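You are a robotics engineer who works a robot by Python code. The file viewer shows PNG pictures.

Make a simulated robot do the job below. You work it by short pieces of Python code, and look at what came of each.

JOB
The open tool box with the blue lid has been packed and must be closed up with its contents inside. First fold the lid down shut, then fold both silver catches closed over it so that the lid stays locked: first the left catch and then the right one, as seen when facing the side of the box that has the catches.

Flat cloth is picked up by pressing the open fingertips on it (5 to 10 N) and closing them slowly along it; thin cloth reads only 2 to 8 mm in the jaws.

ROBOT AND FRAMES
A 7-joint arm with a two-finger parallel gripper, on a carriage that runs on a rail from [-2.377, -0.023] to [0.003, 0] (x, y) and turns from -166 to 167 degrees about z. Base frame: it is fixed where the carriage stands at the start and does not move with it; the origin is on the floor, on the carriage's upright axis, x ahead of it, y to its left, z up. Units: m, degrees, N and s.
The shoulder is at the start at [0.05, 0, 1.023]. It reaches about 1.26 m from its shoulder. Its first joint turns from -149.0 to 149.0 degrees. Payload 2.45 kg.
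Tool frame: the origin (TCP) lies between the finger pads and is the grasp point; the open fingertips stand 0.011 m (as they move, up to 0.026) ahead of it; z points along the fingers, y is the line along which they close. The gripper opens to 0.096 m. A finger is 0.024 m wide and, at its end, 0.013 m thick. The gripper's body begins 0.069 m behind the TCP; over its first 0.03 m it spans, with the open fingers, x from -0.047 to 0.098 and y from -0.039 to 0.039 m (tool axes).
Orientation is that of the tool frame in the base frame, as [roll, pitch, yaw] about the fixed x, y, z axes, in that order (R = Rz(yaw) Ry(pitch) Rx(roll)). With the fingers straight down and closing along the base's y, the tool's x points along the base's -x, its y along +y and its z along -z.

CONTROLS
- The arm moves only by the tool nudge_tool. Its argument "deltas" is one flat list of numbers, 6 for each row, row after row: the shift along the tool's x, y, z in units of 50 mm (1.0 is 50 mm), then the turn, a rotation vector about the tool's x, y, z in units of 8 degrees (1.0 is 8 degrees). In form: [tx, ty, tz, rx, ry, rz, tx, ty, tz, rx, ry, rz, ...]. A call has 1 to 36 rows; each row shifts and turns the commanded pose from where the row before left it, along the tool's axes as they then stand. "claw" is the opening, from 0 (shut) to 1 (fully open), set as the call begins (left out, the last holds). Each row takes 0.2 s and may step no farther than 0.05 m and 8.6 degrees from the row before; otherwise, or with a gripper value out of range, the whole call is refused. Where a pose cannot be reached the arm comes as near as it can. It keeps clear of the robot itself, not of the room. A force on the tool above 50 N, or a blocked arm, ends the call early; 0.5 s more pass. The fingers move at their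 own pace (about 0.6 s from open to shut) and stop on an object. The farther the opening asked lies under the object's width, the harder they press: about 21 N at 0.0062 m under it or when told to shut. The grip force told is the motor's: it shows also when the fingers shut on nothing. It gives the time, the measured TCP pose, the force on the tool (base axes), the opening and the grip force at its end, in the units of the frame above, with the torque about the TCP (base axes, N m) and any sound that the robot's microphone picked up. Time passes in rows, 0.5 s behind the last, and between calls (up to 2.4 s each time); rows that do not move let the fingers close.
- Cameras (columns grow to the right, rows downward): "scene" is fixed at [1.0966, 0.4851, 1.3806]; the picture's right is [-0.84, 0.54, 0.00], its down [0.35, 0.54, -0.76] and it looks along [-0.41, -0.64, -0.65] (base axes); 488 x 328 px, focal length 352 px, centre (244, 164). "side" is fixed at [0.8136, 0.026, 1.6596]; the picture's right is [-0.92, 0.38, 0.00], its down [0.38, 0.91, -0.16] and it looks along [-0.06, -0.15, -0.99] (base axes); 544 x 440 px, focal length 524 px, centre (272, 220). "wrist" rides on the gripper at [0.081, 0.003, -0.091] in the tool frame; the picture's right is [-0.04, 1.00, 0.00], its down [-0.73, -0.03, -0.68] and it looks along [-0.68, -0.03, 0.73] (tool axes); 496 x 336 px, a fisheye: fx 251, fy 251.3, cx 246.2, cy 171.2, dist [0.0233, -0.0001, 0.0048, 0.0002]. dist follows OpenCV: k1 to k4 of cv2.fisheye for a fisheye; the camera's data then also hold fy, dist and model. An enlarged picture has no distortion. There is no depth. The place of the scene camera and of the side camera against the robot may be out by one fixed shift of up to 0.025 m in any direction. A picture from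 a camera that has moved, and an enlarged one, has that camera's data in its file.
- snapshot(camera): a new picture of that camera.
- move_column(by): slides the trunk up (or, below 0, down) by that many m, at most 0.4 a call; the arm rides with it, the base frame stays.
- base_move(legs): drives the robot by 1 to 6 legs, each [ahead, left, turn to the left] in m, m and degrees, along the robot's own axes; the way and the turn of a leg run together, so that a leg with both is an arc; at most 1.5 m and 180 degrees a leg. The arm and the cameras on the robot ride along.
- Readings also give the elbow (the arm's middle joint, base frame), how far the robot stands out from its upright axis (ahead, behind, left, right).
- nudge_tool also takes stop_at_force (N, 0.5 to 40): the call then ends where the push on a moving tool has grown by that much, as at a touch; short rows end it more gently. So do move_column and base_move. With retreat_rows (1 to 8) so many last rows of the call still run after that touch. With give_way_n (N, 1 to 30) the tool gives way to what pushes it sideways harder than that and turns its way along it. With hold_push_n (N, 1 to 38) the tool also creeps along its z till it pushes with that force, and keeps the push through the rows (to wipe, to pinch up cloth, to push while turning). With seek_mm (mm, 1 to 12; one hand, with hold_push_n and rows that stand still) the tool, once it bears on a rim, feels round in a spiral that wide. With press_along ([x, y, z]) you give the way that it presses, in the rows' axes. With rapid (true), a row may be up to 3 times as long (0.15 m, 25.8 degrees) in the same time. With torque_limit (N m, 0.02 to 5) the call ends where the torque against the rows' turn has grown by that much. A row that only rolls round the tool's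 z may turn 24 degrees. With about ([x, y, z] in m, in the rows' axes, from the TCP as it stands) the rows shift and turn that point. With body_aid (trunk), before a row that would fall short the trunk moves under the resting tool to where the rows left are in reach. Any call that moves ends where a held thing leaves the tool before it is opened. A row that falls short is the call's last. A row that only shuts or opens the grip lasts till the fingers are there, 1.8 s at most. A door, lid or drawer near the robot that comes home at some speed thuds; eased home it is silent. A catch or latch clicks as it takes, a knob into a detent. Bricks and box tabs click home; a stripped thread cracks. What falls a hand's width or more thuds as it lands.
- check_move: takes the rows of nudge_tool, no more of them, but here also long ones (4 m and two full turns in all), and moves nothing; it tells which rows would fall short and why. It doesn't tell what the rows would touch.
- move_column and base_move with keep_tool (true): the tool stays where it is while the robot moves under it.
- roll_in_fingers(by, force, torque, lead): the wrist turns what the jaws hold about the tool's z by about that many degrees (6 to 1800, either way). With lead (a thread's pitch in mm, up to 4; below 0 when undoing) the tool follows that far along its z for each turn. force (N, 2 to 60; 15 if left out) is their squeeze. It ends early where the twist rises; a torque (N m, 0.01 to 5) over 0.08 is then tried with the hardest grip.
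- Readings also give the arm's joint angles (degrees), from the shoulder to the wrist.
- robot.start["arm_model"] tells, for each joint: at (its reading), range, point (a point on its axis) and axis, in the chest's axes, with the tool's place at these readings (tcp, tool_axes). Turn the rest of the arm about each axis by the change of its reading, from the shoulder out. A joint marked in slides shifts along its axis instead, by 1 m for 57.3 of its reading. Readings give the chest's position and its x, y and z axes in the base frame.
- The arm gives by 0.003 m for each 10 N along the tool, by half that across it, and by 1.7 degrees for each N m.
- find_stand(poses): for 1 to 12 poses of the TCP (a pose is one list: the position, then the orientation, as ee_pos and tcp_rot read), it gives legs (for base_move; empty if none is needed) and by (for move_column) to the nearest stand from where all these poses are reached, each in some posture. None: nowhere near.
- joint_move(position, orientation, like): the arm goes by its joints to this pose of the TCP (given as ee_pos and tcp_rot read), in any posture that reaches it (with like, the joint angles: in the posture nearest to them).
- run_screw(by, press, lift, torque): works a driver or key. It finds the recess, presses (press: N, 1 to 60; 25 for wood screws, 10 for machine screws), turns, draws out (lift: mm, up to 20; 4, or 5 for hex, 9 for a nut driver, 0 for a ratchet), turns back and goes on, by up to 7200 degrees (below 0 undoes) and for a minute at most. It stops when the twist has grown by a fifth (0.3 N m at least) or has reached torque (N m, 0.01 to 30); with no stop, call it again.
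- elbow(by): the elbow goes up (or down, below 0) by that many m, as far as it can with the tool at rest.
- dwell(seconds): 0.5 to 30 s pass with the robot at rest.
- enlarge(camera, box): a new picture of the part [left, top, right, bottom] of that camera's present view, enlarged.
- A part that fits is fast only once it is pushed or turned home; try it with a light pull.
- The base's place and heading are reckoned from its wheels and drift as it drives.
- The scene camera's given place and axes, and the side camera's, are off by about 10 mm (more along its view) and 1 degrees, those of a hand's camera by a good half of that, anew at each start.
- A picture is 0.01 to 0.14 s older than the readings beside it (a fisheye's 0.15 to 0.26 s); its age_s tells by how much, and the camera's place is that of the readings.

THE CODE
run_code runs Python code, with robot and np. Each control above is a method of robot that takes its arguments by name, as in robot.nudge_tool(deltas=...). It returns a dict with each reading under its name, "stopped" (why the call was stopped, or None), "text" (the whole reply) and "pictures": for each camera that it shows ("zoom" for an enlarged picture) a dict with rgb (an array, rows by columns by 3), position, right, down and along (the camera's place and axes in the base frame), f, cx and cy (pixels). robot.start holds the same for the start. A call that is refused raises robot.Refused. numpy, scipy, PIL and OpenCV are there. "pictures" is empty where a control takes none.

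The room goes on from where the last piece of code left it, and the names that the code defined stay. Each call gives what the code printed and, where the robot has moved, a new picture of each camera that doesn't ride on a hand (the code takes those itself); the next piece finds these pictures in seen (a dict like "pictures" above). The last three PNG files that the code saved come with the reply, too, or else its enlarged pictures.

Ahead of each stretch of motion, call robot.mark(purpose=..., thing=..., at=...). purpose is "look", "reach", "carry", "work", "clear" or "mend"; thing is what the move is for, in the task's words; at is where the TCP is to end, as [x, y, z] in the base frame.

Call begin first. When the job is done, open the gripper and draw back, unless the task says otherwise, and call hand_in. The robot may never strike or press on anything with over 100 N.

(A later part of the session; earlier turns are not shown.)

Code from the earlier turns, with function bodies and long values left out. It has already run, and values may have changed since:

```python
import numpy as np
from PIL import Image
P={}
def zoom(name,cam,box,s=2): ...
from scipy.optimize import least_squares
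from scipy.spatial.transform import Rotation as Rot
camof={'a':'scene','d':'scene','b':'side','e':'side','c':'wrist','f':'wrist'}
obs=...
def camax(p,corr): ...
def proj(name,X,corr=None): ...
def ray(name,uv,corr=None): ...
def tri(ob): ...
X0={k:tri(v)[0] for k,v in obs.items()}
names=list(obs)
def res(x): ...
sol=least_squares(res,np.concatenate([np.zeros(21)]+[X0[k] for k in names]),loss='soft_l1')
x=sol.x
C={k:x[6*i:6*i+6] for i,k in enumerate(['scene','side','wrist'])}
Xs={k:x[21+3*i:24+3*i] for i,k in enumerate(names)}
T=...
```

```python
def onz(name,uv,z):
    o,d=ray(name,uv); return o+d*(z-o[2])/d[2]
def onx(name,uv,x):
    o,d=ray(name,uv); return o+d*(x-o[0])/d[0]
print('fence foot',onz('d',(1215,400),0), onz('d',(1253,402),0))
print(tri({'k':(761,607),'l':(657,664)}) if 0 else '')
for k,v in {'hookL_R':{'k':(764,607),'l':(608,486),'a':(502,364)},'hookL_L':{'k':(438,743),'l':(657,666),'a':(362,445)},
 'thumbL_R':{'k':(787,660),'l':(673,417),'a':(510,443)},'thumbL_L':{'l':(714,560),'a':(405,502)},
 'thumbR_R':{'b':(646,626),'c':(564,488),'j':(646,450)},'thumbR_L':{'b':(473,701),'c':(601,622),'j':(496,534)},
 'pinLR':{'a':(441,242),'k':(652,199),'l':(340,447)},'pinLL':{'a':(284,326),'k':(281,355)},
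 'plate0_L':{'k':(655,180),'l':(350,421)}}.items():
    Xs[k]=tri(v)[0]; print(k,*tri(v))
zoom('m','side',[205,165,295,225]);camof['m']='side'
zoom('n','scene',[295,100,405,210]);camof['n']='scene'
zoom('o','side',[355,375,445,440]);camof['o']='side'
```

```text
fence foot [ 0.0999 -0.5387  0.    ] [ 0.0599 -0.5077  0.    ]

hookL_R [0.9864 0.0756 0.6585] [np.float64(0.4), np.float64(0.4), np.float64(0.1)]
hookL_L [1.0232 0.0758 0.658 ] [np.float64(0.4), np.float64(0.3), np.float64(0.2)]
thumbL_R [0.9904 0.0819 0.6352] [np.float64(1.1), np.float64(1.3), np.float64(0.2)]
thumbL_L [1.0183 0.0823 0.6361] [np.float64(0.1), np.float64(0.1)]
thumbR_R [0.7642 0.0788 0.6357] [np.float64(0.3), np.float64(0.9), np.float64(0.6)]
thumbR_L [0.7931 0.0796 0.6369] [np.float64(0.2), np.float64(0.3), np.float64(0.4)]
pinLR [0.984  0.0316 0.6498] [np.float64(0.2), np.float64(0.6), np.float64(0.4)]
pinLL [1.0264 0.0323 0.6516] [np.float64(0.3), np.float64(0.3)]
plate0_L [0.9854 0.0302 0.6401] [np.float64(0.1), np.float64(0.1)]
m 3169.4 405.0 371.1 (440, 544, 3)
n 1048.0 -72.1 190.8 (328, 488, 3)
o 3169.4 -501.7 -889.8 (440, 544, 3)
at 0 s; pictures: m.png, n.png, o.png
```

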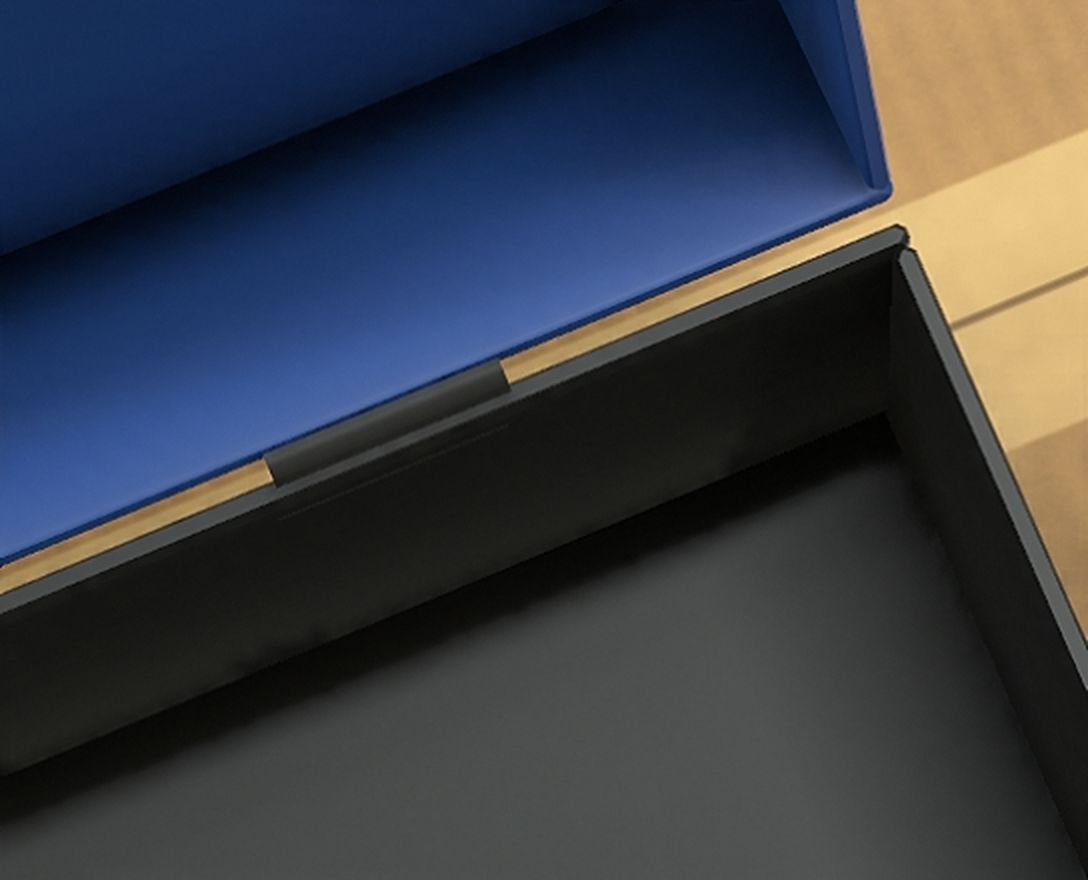

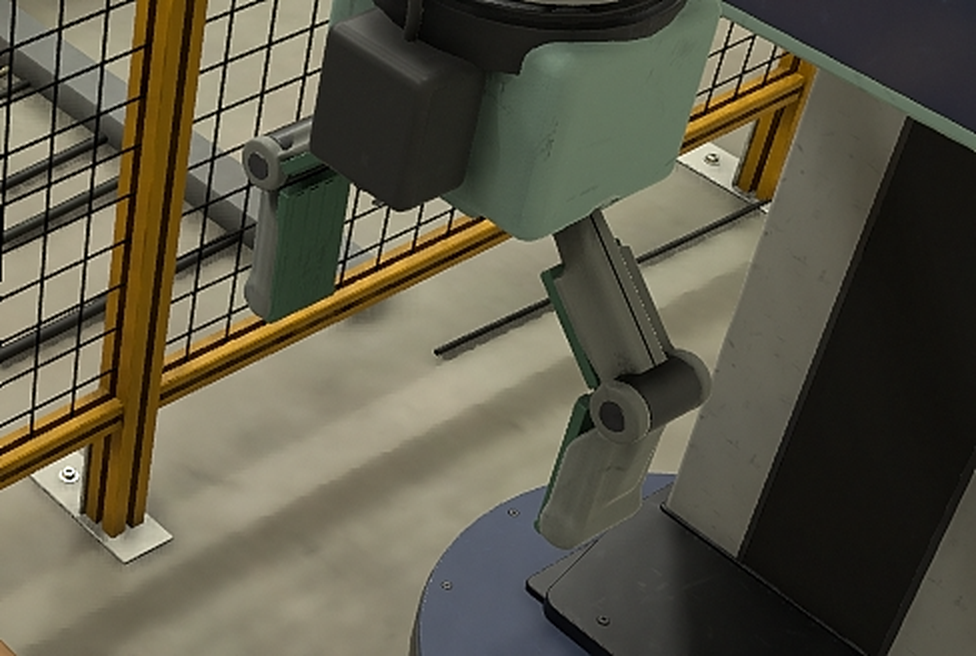

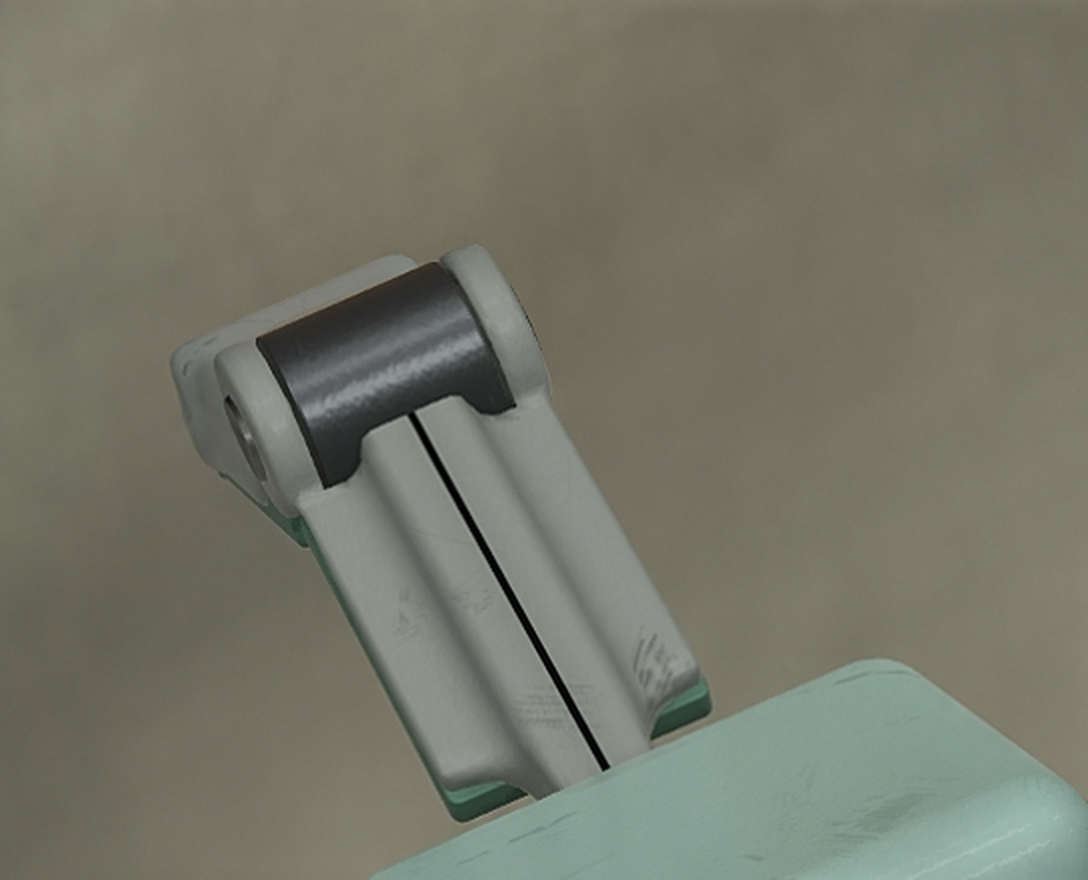

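```python
psi=np.radians(0.62); RB=Rot.from_euler('z',psi).as_matrix()
H=np.array([0.8952,-0.1865,0.678])
def Rtool(th,yaw=0):
    t=np.radians(th); z=np.array([0,-np.cos(t),-np.sin(t)]); x=np.array([-1.,0,0]); y=np.cross(z,x)
    return Rot.from_euler('z',yaw,degrees=True).as_matrix()@RB@np.array([x,y,z]).T
def lidpose(th,r,n):
    R=Rtool(th); return H-R[:,2]*r-R[:,1]*n, R
def pose(r): return np.array(r['ee_pos']),Rot.from_euler('xyz',r['tcp_rot'],degrees=True).as_matrix()
def rows(p0,ps):
    out=[];p,R=p0
    for q,Q in ps:
        out+=list(R.T@(q-p)/0.05)+list(np.degrees(Rot.from_matrix(R.T@Q).as_rotvec())/8); p,R=q,Q
    return [float(v) for v in out]
def interp(a,b,s):
    rv=Rot.from_matrix(a[1].T@b[1]).as_rotvec()
    return a[0]+(b[0]-a[0])*s, a[1]@Rot.from_rotvec(rv*s).as_matrix()
def ease(n,ramp=3):
    v=np.array([min(1,(i+0.7)/ramp,(n-i-0.3)/ramp) for i in range(n)]); return np.cumsum(v)/v.sum()
def line(a,b,n,ramp=3): return [interp(a,b,s) for s in ease(n,ramp)]
last=robot.start
th0=104.2
R=Rtool(th0); lip=(Xs['tabR_top']+Xs['tabL_top']+Xs['tabR_back']+Xs['tabL_back'])/4
print(lip,R.T@(lip-H))
pre=lidpose(th0,0.275,0.008)
ps=[pre,lidpose(th0,0.238,0.008)]+[lidpose(t,0.238,0.008) for t in [90,75,60,45,30,15,0]]+[lidpose(0,0.32,0.008),(np.array([1.005,0.12,0.615]),Rtool(0)),(np.array([1.005,0.068,0.68]),Rtool(0)),(np.array([1.005,0.13,0.68]),Rtool(0)),(np.array([0.78,0.12,0.615]),Rtool(0)),(np.array([0.78,0.065,0.68]),Rtool(0))]
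print(robot.check_move(deltas=rows(pose(last),ps))['text'])
```

```text
[ 0.8959 -0.2495  0.8927] [ 0.     -0.0084 -0.2236]
would fall short: row 11, 12, 13 (row 11: joint 3, 4 at its end (1 is at the shoulder); short by 0.041 m and 0.0 degrees; another posture of the arm reaches the last pose; with body_aid the robot looks for a place from which the rows are in reach)
at 0 s; pictures: scene, side
```

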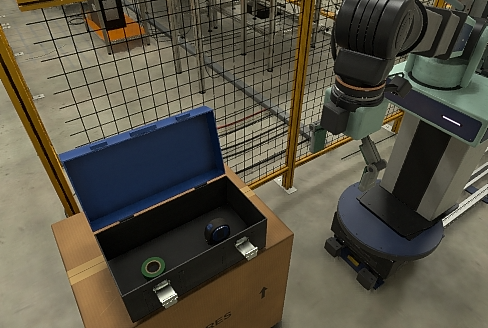

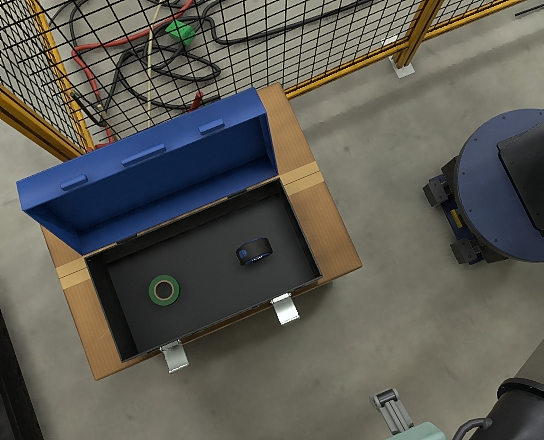

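```python
ps=[pre,lidpose(45,0.238,0.008),lidpose(0,0.238,0.008),(np.array([1.003,0.10,0.615]),Rtool(20,5)),(np.array([1.003,0.068,0.68]),Rtool(20,5)),(np.array([0.78,0.12,0.615]),Rtool(20,5))]
print(robot.check_move(deltas=rows(pose(last),ps))['text'])
pre=lidpose(th0,0.268,0.0084)
robot.mark(purpose='reach',thing='blue lid',at=[float(v) for v in lidpose(th0,0.238,0.0084)[0]])
last=robot.nudge_tool(deltas=rows(pose(last),line(pose(last),pre,16)),claw=0.33)
print(last['text'],pre[0])
def wsave(name='w'):
    w=robot.snapshot(camera='wrist')['pictures']['wrist']
    Image.fromarray(w['rgb']).resize((992,672),Image.LANCZOS).save(name+'.png')
wsave()
zoom('p','scene',[105,75,195,150]);camof['p']='scene'
zoom('q','wrist',[180,70,320,210]);camof['q']='wrist'
```

```text
every row is in reach
time_s: 3.8
ee_pos: [0.8947, -0.2605, 0.9363]
tcp_rot: [165.6, -0.1, -179.6]
wrist_force: [0.2, -0.6, -1.2]
moment: [-0.02, 0.0, -0.01]
opening: 0.0315
gripper_force: 0.0
joint angles: [20.3, 97.8, 12.7, 13.1, 13.7, -102.7, -18.4]
elbow: [0.8039, -0.2775, 1.1277]
joints allow a turn about the tool's z of: [190.0, -150.0]
trunk travel left (down, up): [-0.528, 0.182]
robot x, y, heading: [0.004, -0.0039, 0.1]
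stands out: [0.943, 2.588, 0.298, 0.368]
chest position: [-0.0006, -0.0008, 1.0224]
chest axes: [[1.0, 0.0, 0.0], [0.0, 1.0, 0.0], [0.0, 0.0, 1.0]] [ 0.896  -0.2604  0.9358]
p 1537.1 655.1 389.2 (328, 488, 3)
q 822.7 233.6 361.6 (496, 496, 3)
at 4 s; pictures: scene, side, w.png, p.png, q.png
```

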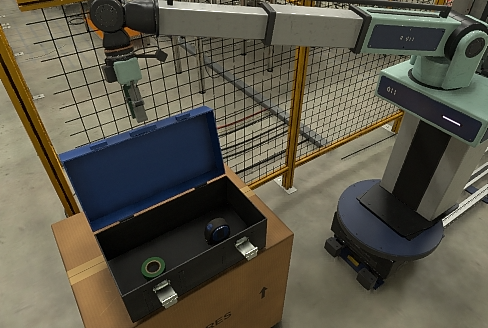

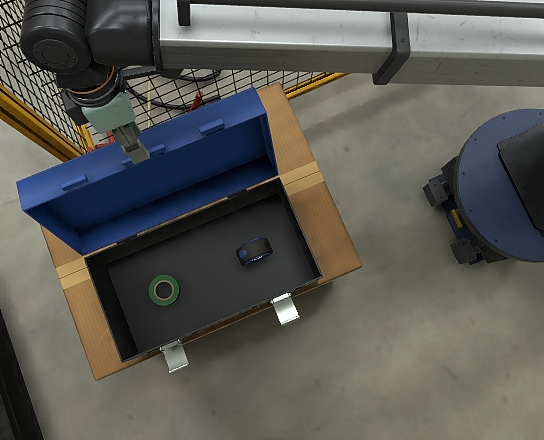

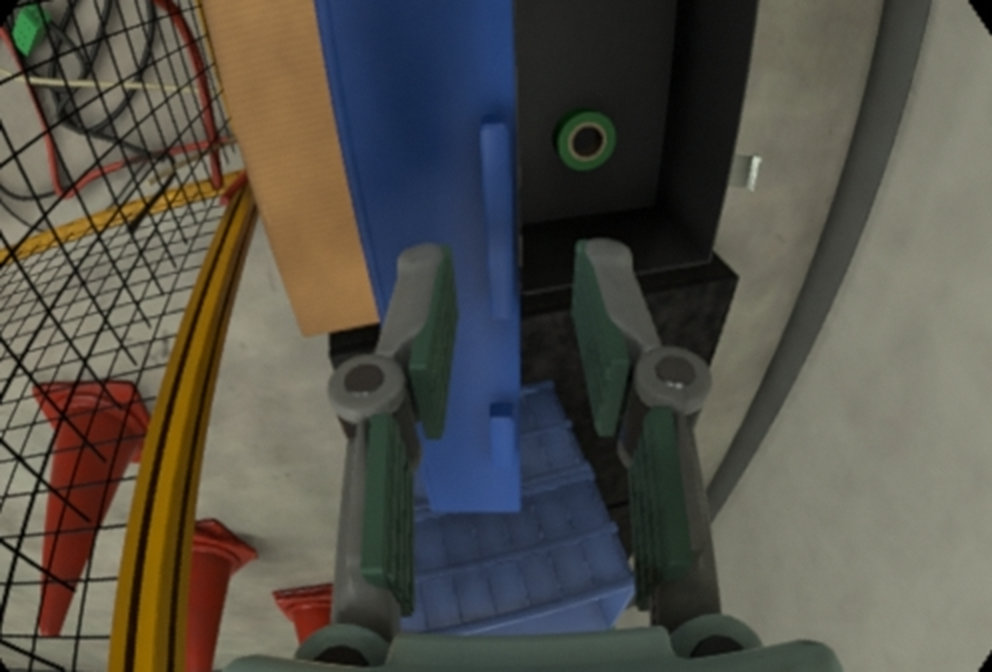

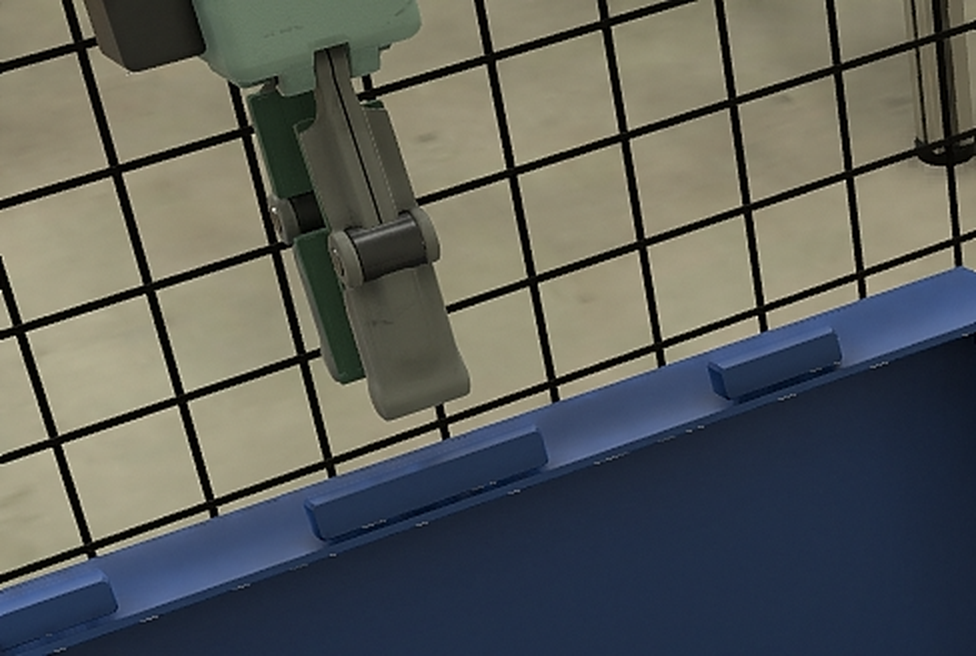

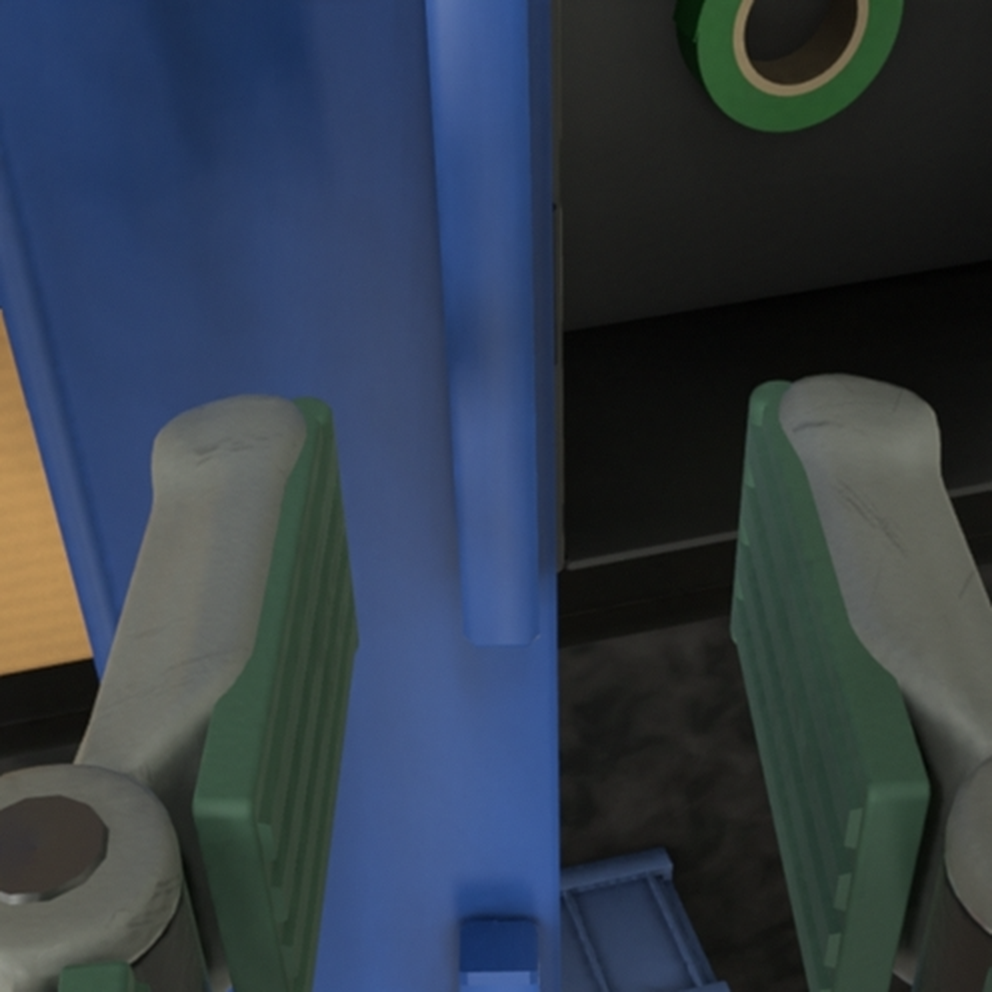

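```python
zoom('r','wrist',[140,30,390,270]);camof['r']='wrist'
zoom('s','side',[105,115,180,180]);camof['s']='side'
zoom('t','scene',[118,100,178,140]);camof['t']='scene'
pose1=pose(last)
p,R=pose1
for nm in 'qst':
    print(nm,[proj(nm,p+R@np.array([sx*0.012,sy*0.01575,0.025]),C[camof[nm]] if nm!='q' else np.zeros(6)).round() for sx in(1,-1) for sy in(-1,1)])
```

```text
r 405.7 203.3 296.9 (496, 496, 3)
s 3549.4 1148.6 710.8 (440, 544, 3)
t 2858.6 1024.8 521.9 (328, 488, 3)
q [array([239., 378.]), array([633., 365.]), array([274., 611.]), array([624., 601.])]
s [array([565., 284.]), array([645., 509.]), array([362., 365.]), array([438., 592.])]
t [array([414., 292.]), array([480., 339.]), array([267., 339.]), array([330., 389.])]
at 4 s; pictures: r.png, s.png, t.png
```

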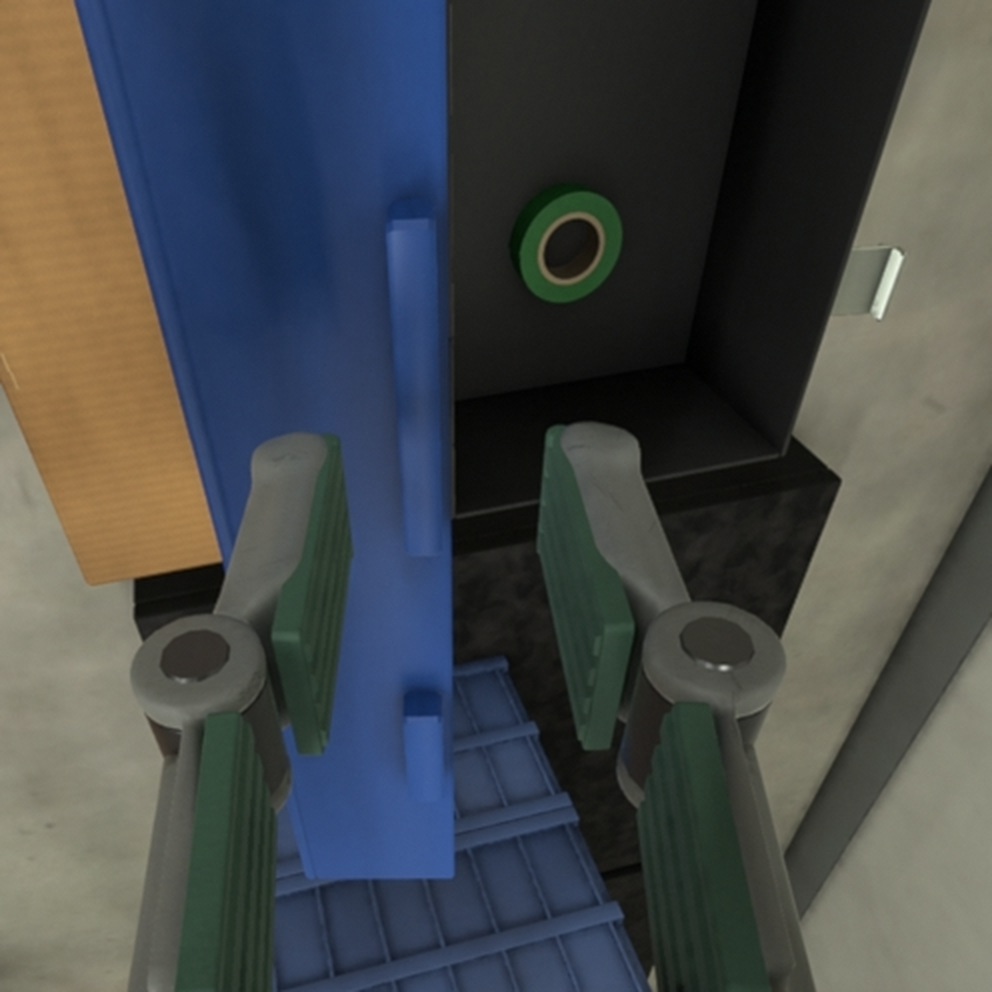

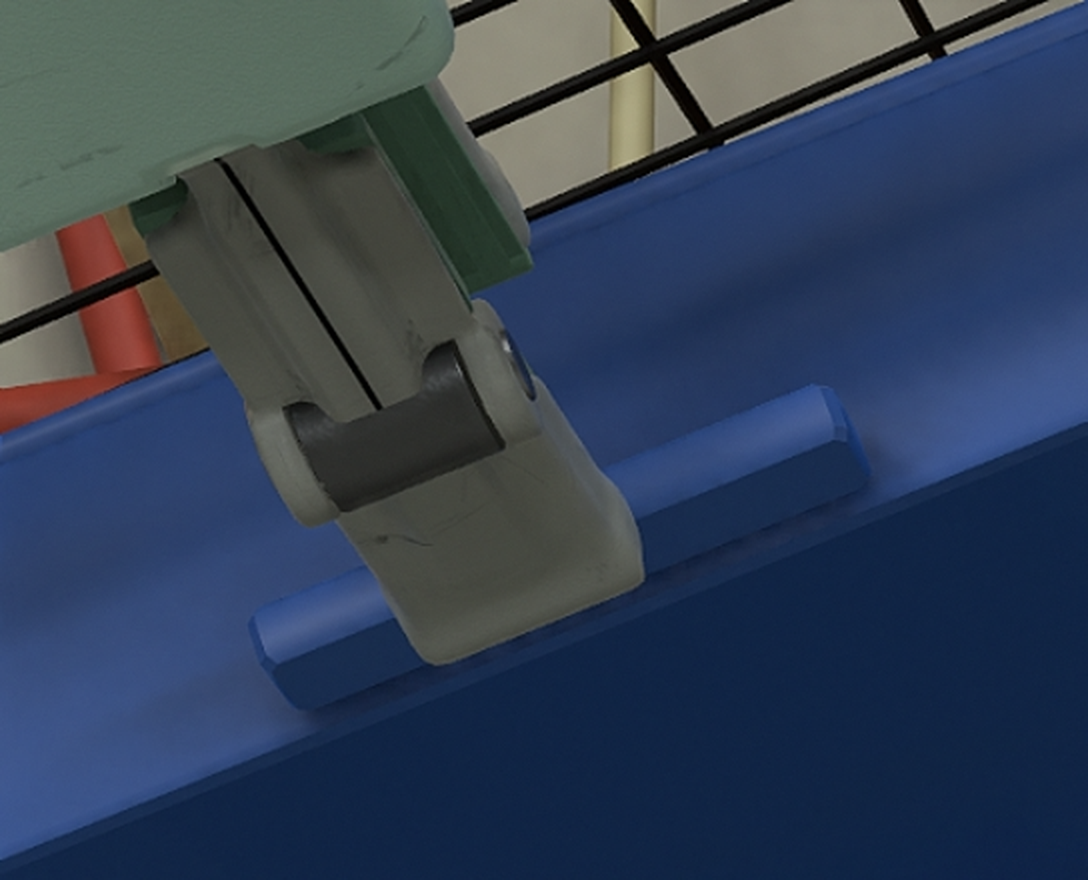

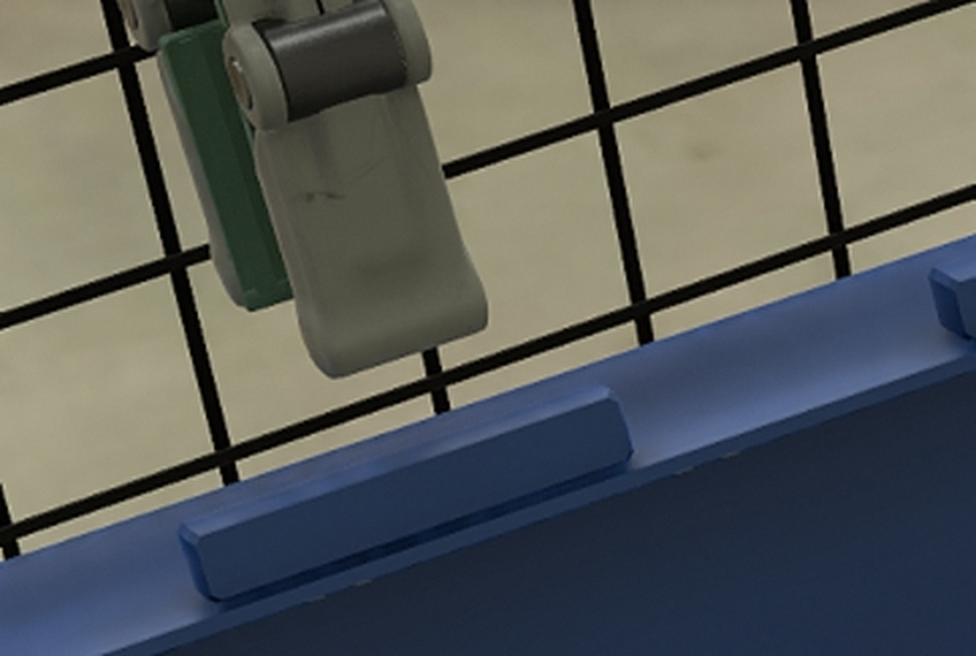

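```python
def camax(p,corr):
    Rm=np.array([p['right'],p['down'],p['along']]).T
    return np.array(p['position'])+Rm@corr[:3], Rm@Rot.from_rotvec(corr[3:]).as_matrix()
obs.update(T)
obs.update({'hookL_R':{'k':(764,607),'l':(608,486),'a':(502,364)},'hookL_L':{'k':(438,743),'l':(657,666),'a':(362,445)},
 'thumbL_R':{'k':(787,660),'l':(673,417),'a':(510,443)},'thumbL_L':{'l':(714,560),'a':(405,502)},
 'thumbR_R':{'b':(646,626),'c':(564,488),'j':(646,450)},'thumbR_L':{'b':(473,701),'c':(601,622),'j':(496,534)},
 'pinLR':{'a':(441,242),'k':(652,199),'l':(340,447)},'pinLL':{'a':(284,326),'k':(281,355)},'CBL':{'d':(216,550)}})
Xs['CBL']=np.array([1.197,-0.41,0.55])
for k,uv in {'tape':(572,247),'FL':(786,457),'tabR_top':(433,224),'tabR_back':(388,225),'tabL_top':(441,552),'tabL_back':(407,554),'LidL':(454,878),'LidLo':(304,879),'CBL':(87,585),'hookL_R':(898,252),'hookL_L':(877,319)}.items(): obs[k]['r']=uv
fobs=[('q',1,-1,(329,402)),('q',1,1,(752,386)),('q',-1,-1,(358,645)),('q',-1,1,(731,635)),('s',1,-1,(533,268)),('t',-1,-1,(249,310))]
names=list(obs)
def res(x):
    cs={k:x[6*i:6*i+6] for i,k in enumerate(['scene','side','wrist'])}
    w,g,zt=x[18:21]
    r=[[(w-0.011)/0.001,(g-0.01575)/0.001,(zt-0.0245)/0.0015],cs['scene'][:3]/0.018,cs['side'][:3]/0.018,cs['wrist'][:3]/0.004,cs['scene'][3:]/0.012,cs['side'][3:]/0.012,cs['wrist'][3:]/0.007]
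    Xs={k:x[21+3*i:24+3*i] for i,k in enumerate(names)}
    def e(n,X,uv):
        d=np.linalg.norm(X-P[n]['position']); sg=np.hypot(1.5,0.0004*P[n]['f']*P[n]['s']/d)
        return (proj(n,X,cs[camof[n]])-uv)/sg
    for k in names:
        for n,uv in obs[k].items(): r.append(e(n,Xs[k],uv))
    for n,sx,sy,uv in fobs: r.append(e(n,pose1[0]+pose1[1]@np.array([sx*w,sy*g,zt]),uv))
    r.append([(Xs[k][2]-Xs['FR'][2])/0.001 for k in ['FL','BR','BL']])
    r.append([(Xs[k][2]-Xs['CFR'][2])/0.002 for k in ['CFL','CBR','botFR','CBL']])
    r.append([(Xs['LidR'][2]-Xs['LidL'][2])/0.001, Xs['Cbot'][2]/0.005])
    return np.concatenate(r)
sol=least_squares(res,np.concatenate([np.zeros(18),[0.011,0.01575,0.0245]]+[Xs[k] for k in names]),loss='soft_l1',x_scale=0.01,max_nfev=80)
x=sol.x
C={k:x[6*i:6*i+6] for i,k in enumerate(['scene','side','wrist'])}
print(C,x[18:21],sol.cost)
Xs={k:x[21+3*i:24+3*i] for i,k in enumerate(names)}
for k,v in obs.items(): print(k,Xs[k],[float(a) for a in tri(v)[1]], pose1[1].T@(Xs[k]-pose1[0]) if k[:3] in('tab','Lid') else '')
```

```text
{'scene': array([ 0.0148, -0.0045, -0.0124, -0.002 ,  0.0119,  0.0089]), 'side': array([ 0.0178,  0.0074,  0.0081,  0.0084, -0.004 , -0.003 ]), 'wrist': array([-0.0065, -0.0034,  0.0071, -0.0048, -0.0102, -0.0054])} [0.012  0.016  0.0238] 45.81050649607466
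FR [0.6914 0.0168 0.6728] [0.8, 0.1, 0.7, 0.9, 0.8] 
FL [1.0898 0.0206 0.6735] [0.6, 0.5, 0.5] 
BR [ 0.6941 -0.1877  0.6727] [1.0, 0.5, 1.1] 
BL [ 1.0919 -0.1842  0.6719] [0.9, 0.2, 1.1] 
LidR [ 0.6942 -0.248   0.8766] [1.1, 0.8, 1.6] [ 0.2003 -0.0015  0.0616]
LidL [ 1.093  -0.241   0.8766] [0.6, 1.0, 3.1, 2.0] [-0.1985  0.0028  0.062 ]
LidRo [ 0.696 -0.296  0.865] [0.2, 0.2] [ 0.1989 -0.0508  0.0609]
LidLo [ 1.094  -0.2936  0.8621] [0.7, 0.4, 0.8] [-0.1992 -0.0517  0.063 ]
LidBR [ 0.6943 -0.194   0.6788] [1.0, 0.3, 1.1] [0.1995 0.0016 0.2666]
LidBL [ 1.0917 -0.19    0.6759] [2.9, 1.8, 2.4] [-0.1979  0.0023  0.2691]
CFR [0.5924 0.0252 0.5467] [0.4, 0.7, 0.9] 
CBR [ 0.5962 -0.4207  0.5463] [0.1, 0.1] 
CFL [1.1878 0.031  0.5467] [2.3, 2.3] 
tape [ 0.9915 -0.0831  0.5728] [1.2, 1.0, 3.0, 1.0, 1.6] 
botFR [0.6913 0.0151 0.5465] [0.6, 1.1, 0.7] 
Cbot [0.5911 0.025  0.0016] [1.4, 1.4] 
pinRR [0.758  0.024  0.6462] [0.2, 0.2, 0.1] 
pinRL [0.8002 0.0241 0.6456] [0.8, 1.2, 0.8] 
pinLR [0.982  0.026  0.6452] [0.2, 0.2, 0.2] 
pinLL [1.0239 0.0263 0.6465] [0.1, 0.1] 
tabR_top [ 0.861  -0.2486  0.8877] [0.1, 0.4, 0.3, 0.3] [ 0.0335 -0.0003  0.0501]
tabL_top [ 0.9276 -0.2479  0.888 ] [0.4, 0.1, 0.1, 0.4] [-0.0331  0.      0.0498]
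tabR_base [ 0.8603 -0.2462  0.8779] [0.1, 0.3, 0.4] [ 0.0342 -0.0005  0.0602]
tabL_base [ 0.9277 -0.2453  0.8777] [0.1, 0.1, 0.1] [-0.0332 -0.      0.0604]
tabR_back [ 0.8602 -0.2557  0.8862] [0.2, 0.8, 0.1, 0.7] [ 0.0344 -0.0076  0.0498]
tabL_back [ 0.9281 -0.2549  0.8865] [0.2, 0.1, 0.2] [-0.0335 -0.0072  0.0495]
hookR_R [0.7603 0.0671 0.6532] [0.2, 0.2] 
hookR_L [0.7968 0.0673 0.6538] [0.1, 0.1] 
thumbR_R [0.7639 0.0734 0.6309] [0.2, 0.6, 0.5] 
thumbR_L [0.7926 0.074  0.6322] [0.3, 0.3, 0.2] 
cornerR_R [0.7601 0.0713 0.644 ] [0.2, 0.2] 
cornerR_L [0.797  0.0717 0.6429] [0.2, 0.2] 
hookL_R [0.9846 0.0694 0.6533] [0.7, 0.7, 0.6, 0.9] 
hookL_L [1.021  0.0697 0.6532] [0.1, 0.2, 0.1, 0.1] 
thumbL_R [0.9884 0.076  0.6305] [0.7, 0.8, 0.3] 
thumbL_L [1.0163 0.0764 0.6318] [0.1, 0.1] 
CBL [ 1.1931 -0.4136  0.5473] [0.7, 0.7]
at 4 s; pictures: none, as the robot has not moved
```

```python
p,R=pose(last)
g=(p+R@np.array([0,-0.0038,0.034]),Rtool(104.4))
robot.mark(purpose='reach',thing='blue lid',at=[float(v) for v in g[0]])
last=robot.nudge_tool(deltas=rows((p,R),line((p,R),g,5,2)),stop_at_force=4)
print(last['text'],g[0])
if last['stopped'] is None:
    last=robot.nudge_tool(deltas=[0]*6,claw=0)
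    print(last['text'])
zoom('q2','wrist',[180,70,320,210]);camof['q2']='wrist'
zoom('t2','scene',[118,100,178,140]);camof['t2']='scene'
```

```text
time_s: 5.7
ee_pos: [0.8961, -0.2554, 0.9039]
tcp_rot: [165.7, 0.0, -179.0]
wrist_force: [-0.1, -0.2, 0.4]
moment: [0.0, 0.0, -0.02]
opening: 0.0315
gripper_force: 0.0
joint angles: [20.0, 95.7, 12.6, 13.0, 13.5, -100.6, -19.1]
elbow: [0.8036, -0.2733, 1.1005]
joints allow a turn about the tool's z of: [190.0, -150.0]
trunk travel left (down, up): [-0.528, 0.182]
robot x, y, heading: [0.004, -0.0039, 0.1]
stands out: [0.944, 2.588, 0.298, 0.363]
chest position: [-0.0006, -0.0008, 1.0224]
chest axes: [[1.0, 0.0, 0.0], [0.0, 1.0, 0.0], [0.0, 0.0, 1.0]] [ 0.8946 -0.2557  0.9024]
time_s: 6.7
ee_pos: [0.8955, -0.2544, 0.9023]
tcp_rot: [165.7, -0.1, -179.1]
wrist_force: [0.3, 0.7, 0.8]
mean force: [0.04, 0.55, 0.12]
moment: [0.07, 0.07, -0.11]
opening: 0.0081
gripper_force: 21.3
joint angles: [20.0, 95.7, 12.6, 13.0, 13.6, -100.6, -18.8]
elbow: [0.8042, -0.274, 1.1039]
joints allow a turn about the tool's z of: [190.0, -150.0]
trunk travel left (down, up): [-0.528, 0.182]
robot x, y, heading: [0.004, -0.0039, 0.1]
stands out: [0.944, 2.588, 0.298, 0.363]
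chest position: [-0.0006, -0.0007, 1.0224]
chest axes: [[1.0, 0.0001, 0.0], [-0.0001, 1.0, -0.0001], [0.0, 0.0001, 1.0]]
q2 822.7 233.6 361.6 (496, 496, 3)
t2 2858.6 1024.8 521.9 (328, 488, 3)
at 7 s; pictures: scene, side, q2.png, t2.png
```

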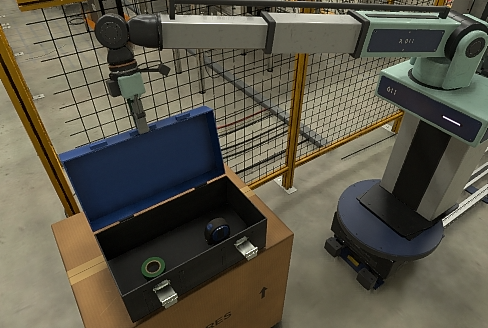

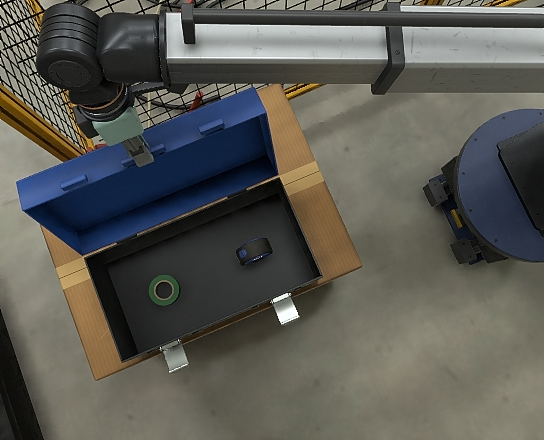

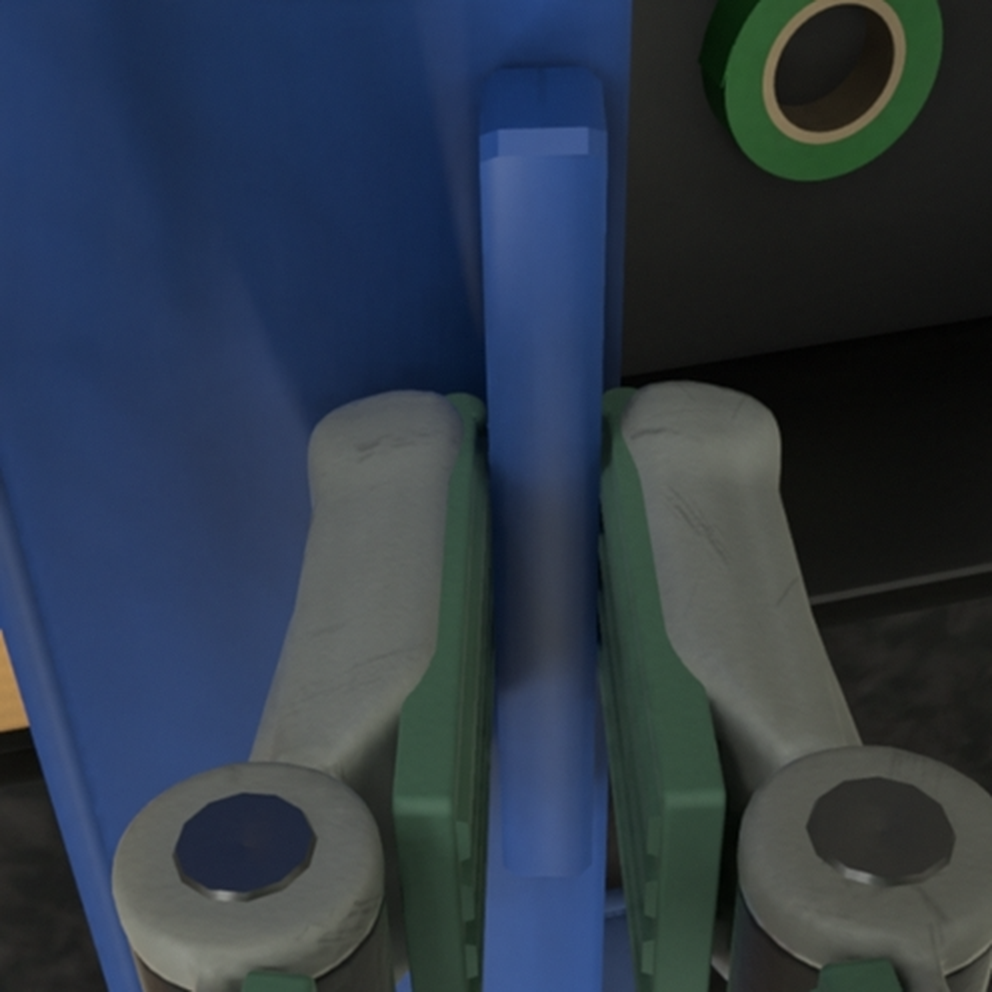

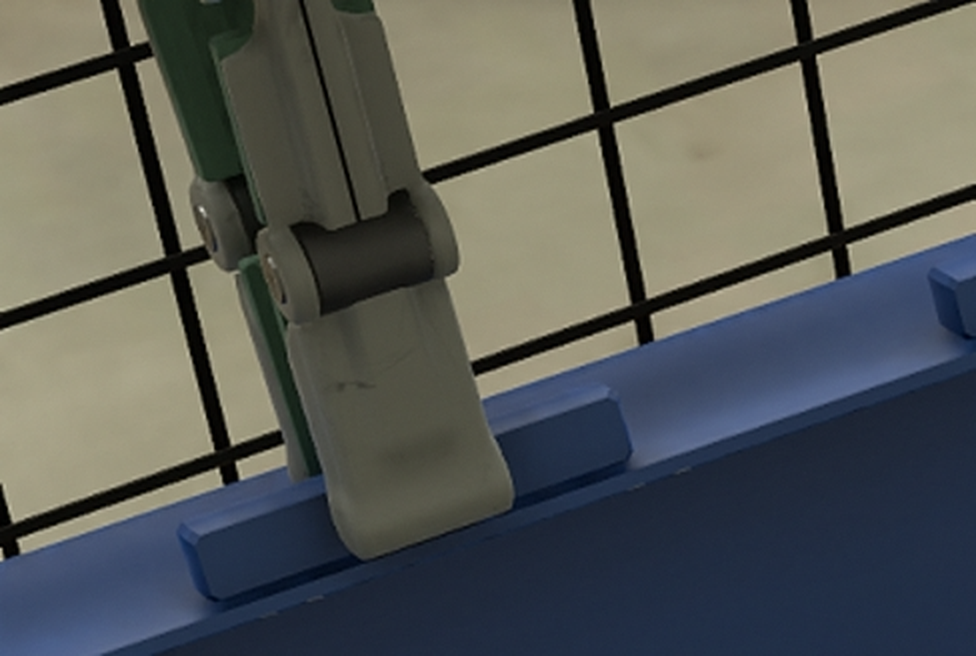

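```python
H=np.array([0.893,-0.1903,0.6732]); ax=RB[:,0]
gp=pose(last)
def swing(a):
    Q=Rot.from_rotvec(-np.radians(a)*ax).as_matrix(); return H+Q@(gp[0]-H),Q@gp[1]
print(swing(104.4)[0])
robot.mark(purpose='work',thing='blue lid',at=[float(v) for v in swing(104.4)[0]])
last=robot.nudge_tool(deltas=rows(gp,[swing(72*s) for s in ease(18)]))
print(last['text'],swing(72)[0])
zoom('q3','wrist',[180,70,320,210]);camof['q3']='wrist'
zoom('d2','scene',[50,95,290,328],2);camof['d2']='scene'
```

```text
[0.8922 0.0476 0.6783]
time_s: 10.9
ee_pos: [0.8938, 0.0079, 0.8073]
tcp_rot: [-122.0, -0.1, -179.5]
wrist_force: [-2.8, -0.2, -2.4]
moment: [0.07, -0.05, -0.05]
opening: 0.0081
gripper_force: 21.0
joint angles: [-12.8, 83.4, 11.6, 11.9, -56.5, -96.9, 12.2]
elbow: [0.7964, 0.1706, 0.9341]
joints allow a turn about the tool's z of: [160.0, -180.0]
trunk travel left (down, up): [-0.528, 0.182]
robot x, y, heading: [0.004, -0.0039, 0.1]
stands out: [0.94, 2.588, 0.298, 0.219]
chest position: [-0.0006, -0.0008, 1.0224]
chest axes: [[1.0, 0.0, 0.0001], [0.0, 1.0, 0.0], [-0.0001, 0.0, 1.0]] [0.8927 0.0078 0.805 ]
q3 822.7 233.6 361.6 (496, 496, 3)
d2 494.8 343.5 97.1 (328, 488, 3)
at 11 s; pictures: scene, side, q3.png, d2.png
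```

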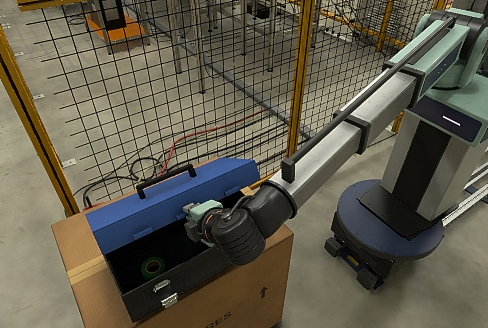

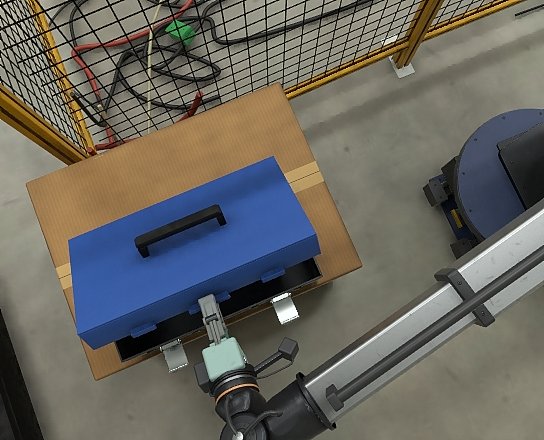

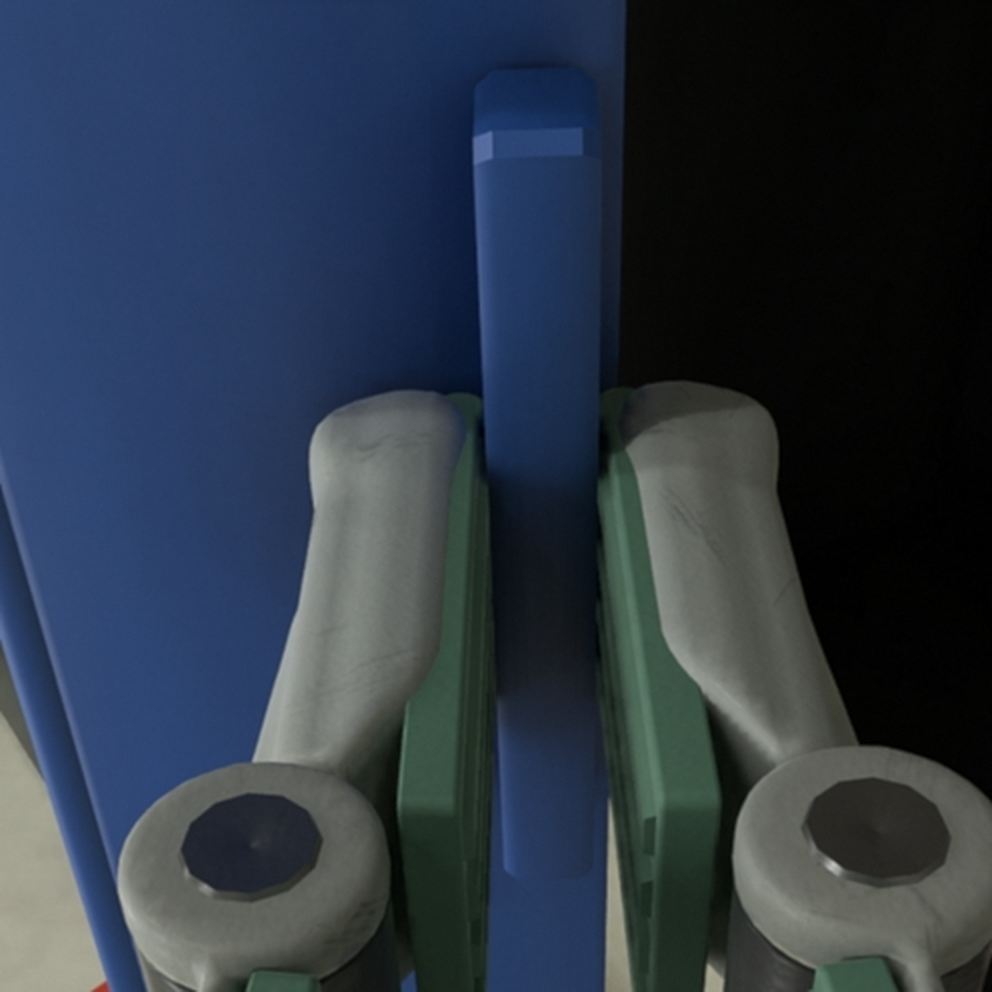

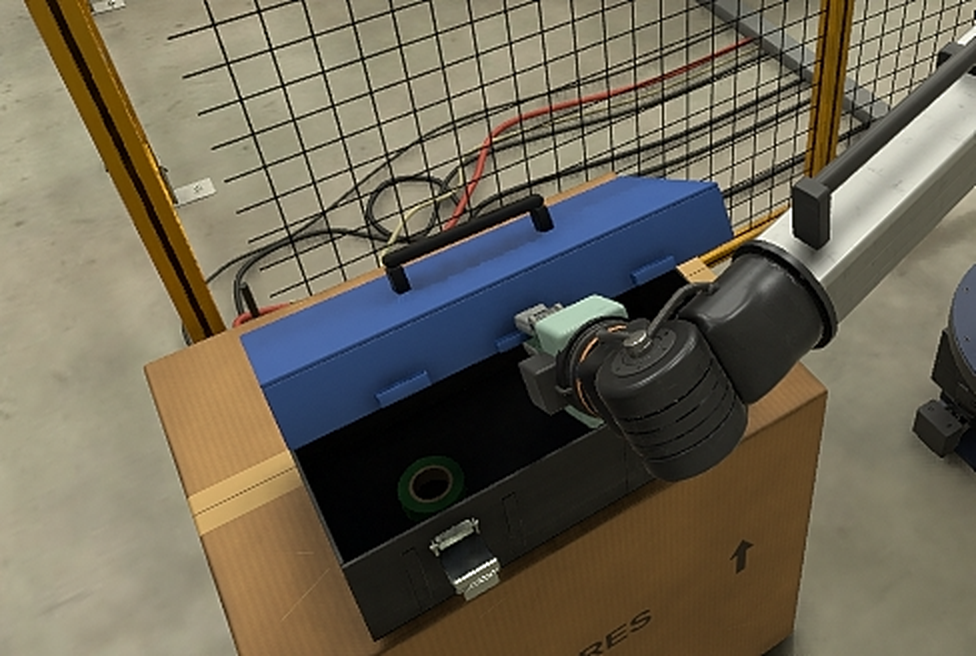

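```python
last=robot.nudge_tool(deltas=rows(swing(72),[swing(72+28.5*s) for s in ease(9)]))
print(last['text'],swing(100.5)[0])
if last['stopped'] is None and np.linalg.norm(last['wrist_force'])<9:
    last=robot.nudge_tool(deltas=rows(swing(100.5),[swing(a) for a in [101.5,102.4,103.1,103.7,104.2,104.6,105.0]]),stop_at_force=5)
    print(last['text'],swing(105)[0])
zoom('q4','wrist',[150,0,350,210]);camof['q4']='wrist'
zoom('d3','scene',[80,200,220,328],2);camof['d3']='scene'
```

```text
time_s: 13.2
ee_pos: [0.8946, 0.0467, 0.6969]
tcp_rot: [-93.6, 0.0, -179.7]
wrist_force: [-1.2, 4.9, -1.4]
moment: [0.13, -0.05, -0.06]
opening: 0.0081
gripper_force: 20.5
joint angles: [-17.3, 70.5, 13.5, 13.8, -80.7, -104.7, 21.2]
elbow: [0.8038, 0.2382, 0.7456]
joints allow a turn about the tool's z of: [150.0, -190.0]
trunk travel left (down, up): [-0.528, 0.182]
robot x, y, heading: [0.004, -0.0039, 0.1]
stands out: [0.941, 2.588, 0.303, 0.219]
chest position: [-0.0005, -0.0005, 1.0224]
chest axes: [[1.0, 0.0, -0.0001], [0.0, 1.0, -0.0003], [0.0001, 0.0003, 1.0]] [0.8922 0.0467 0.6945]
time_s: 14.9
ee_pos: [0.895, 0.0474, 0.6796]
tcp_rot: [-89.4, 0.1, -179.6]
wrist_force: [-1.4, 3.9, 1.3]
moment: [-0.01, -0.06, -0.06]
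opening: 0.0081
gripper_force: 20.8
joint angles: [-17.4, 68.6, 13.8, 14.2, -84.3, -106.1, 22.0]
elbow: [0.8029, 0.2376, 0.7129]
joints allow a turn about the tool's z of: [150.0, -190.0]
trunk travel left (down, up): [-0.528, 0.182]
robot x, y, heading: [0.004, -0.0039, 0.1]
stands out: [0.942, 2.588, 0.302, 0.219]
chest position: [-0.0007, -0.0006, 1.0225]
chest axes: [[1.0, 0.0, 0.0001], [0.0, 1.0, -0.0002], [-0.0001, 0.0002, 1.0]] [0.8922 0.0476 0.6758]
q4 487.2 237.3 415.7 (496, 496, 3)
d3 900.6 484.9 -92.2 (328, 488, 3)
at 15 s; pictures: scene, side, q4.png, d3.png
```

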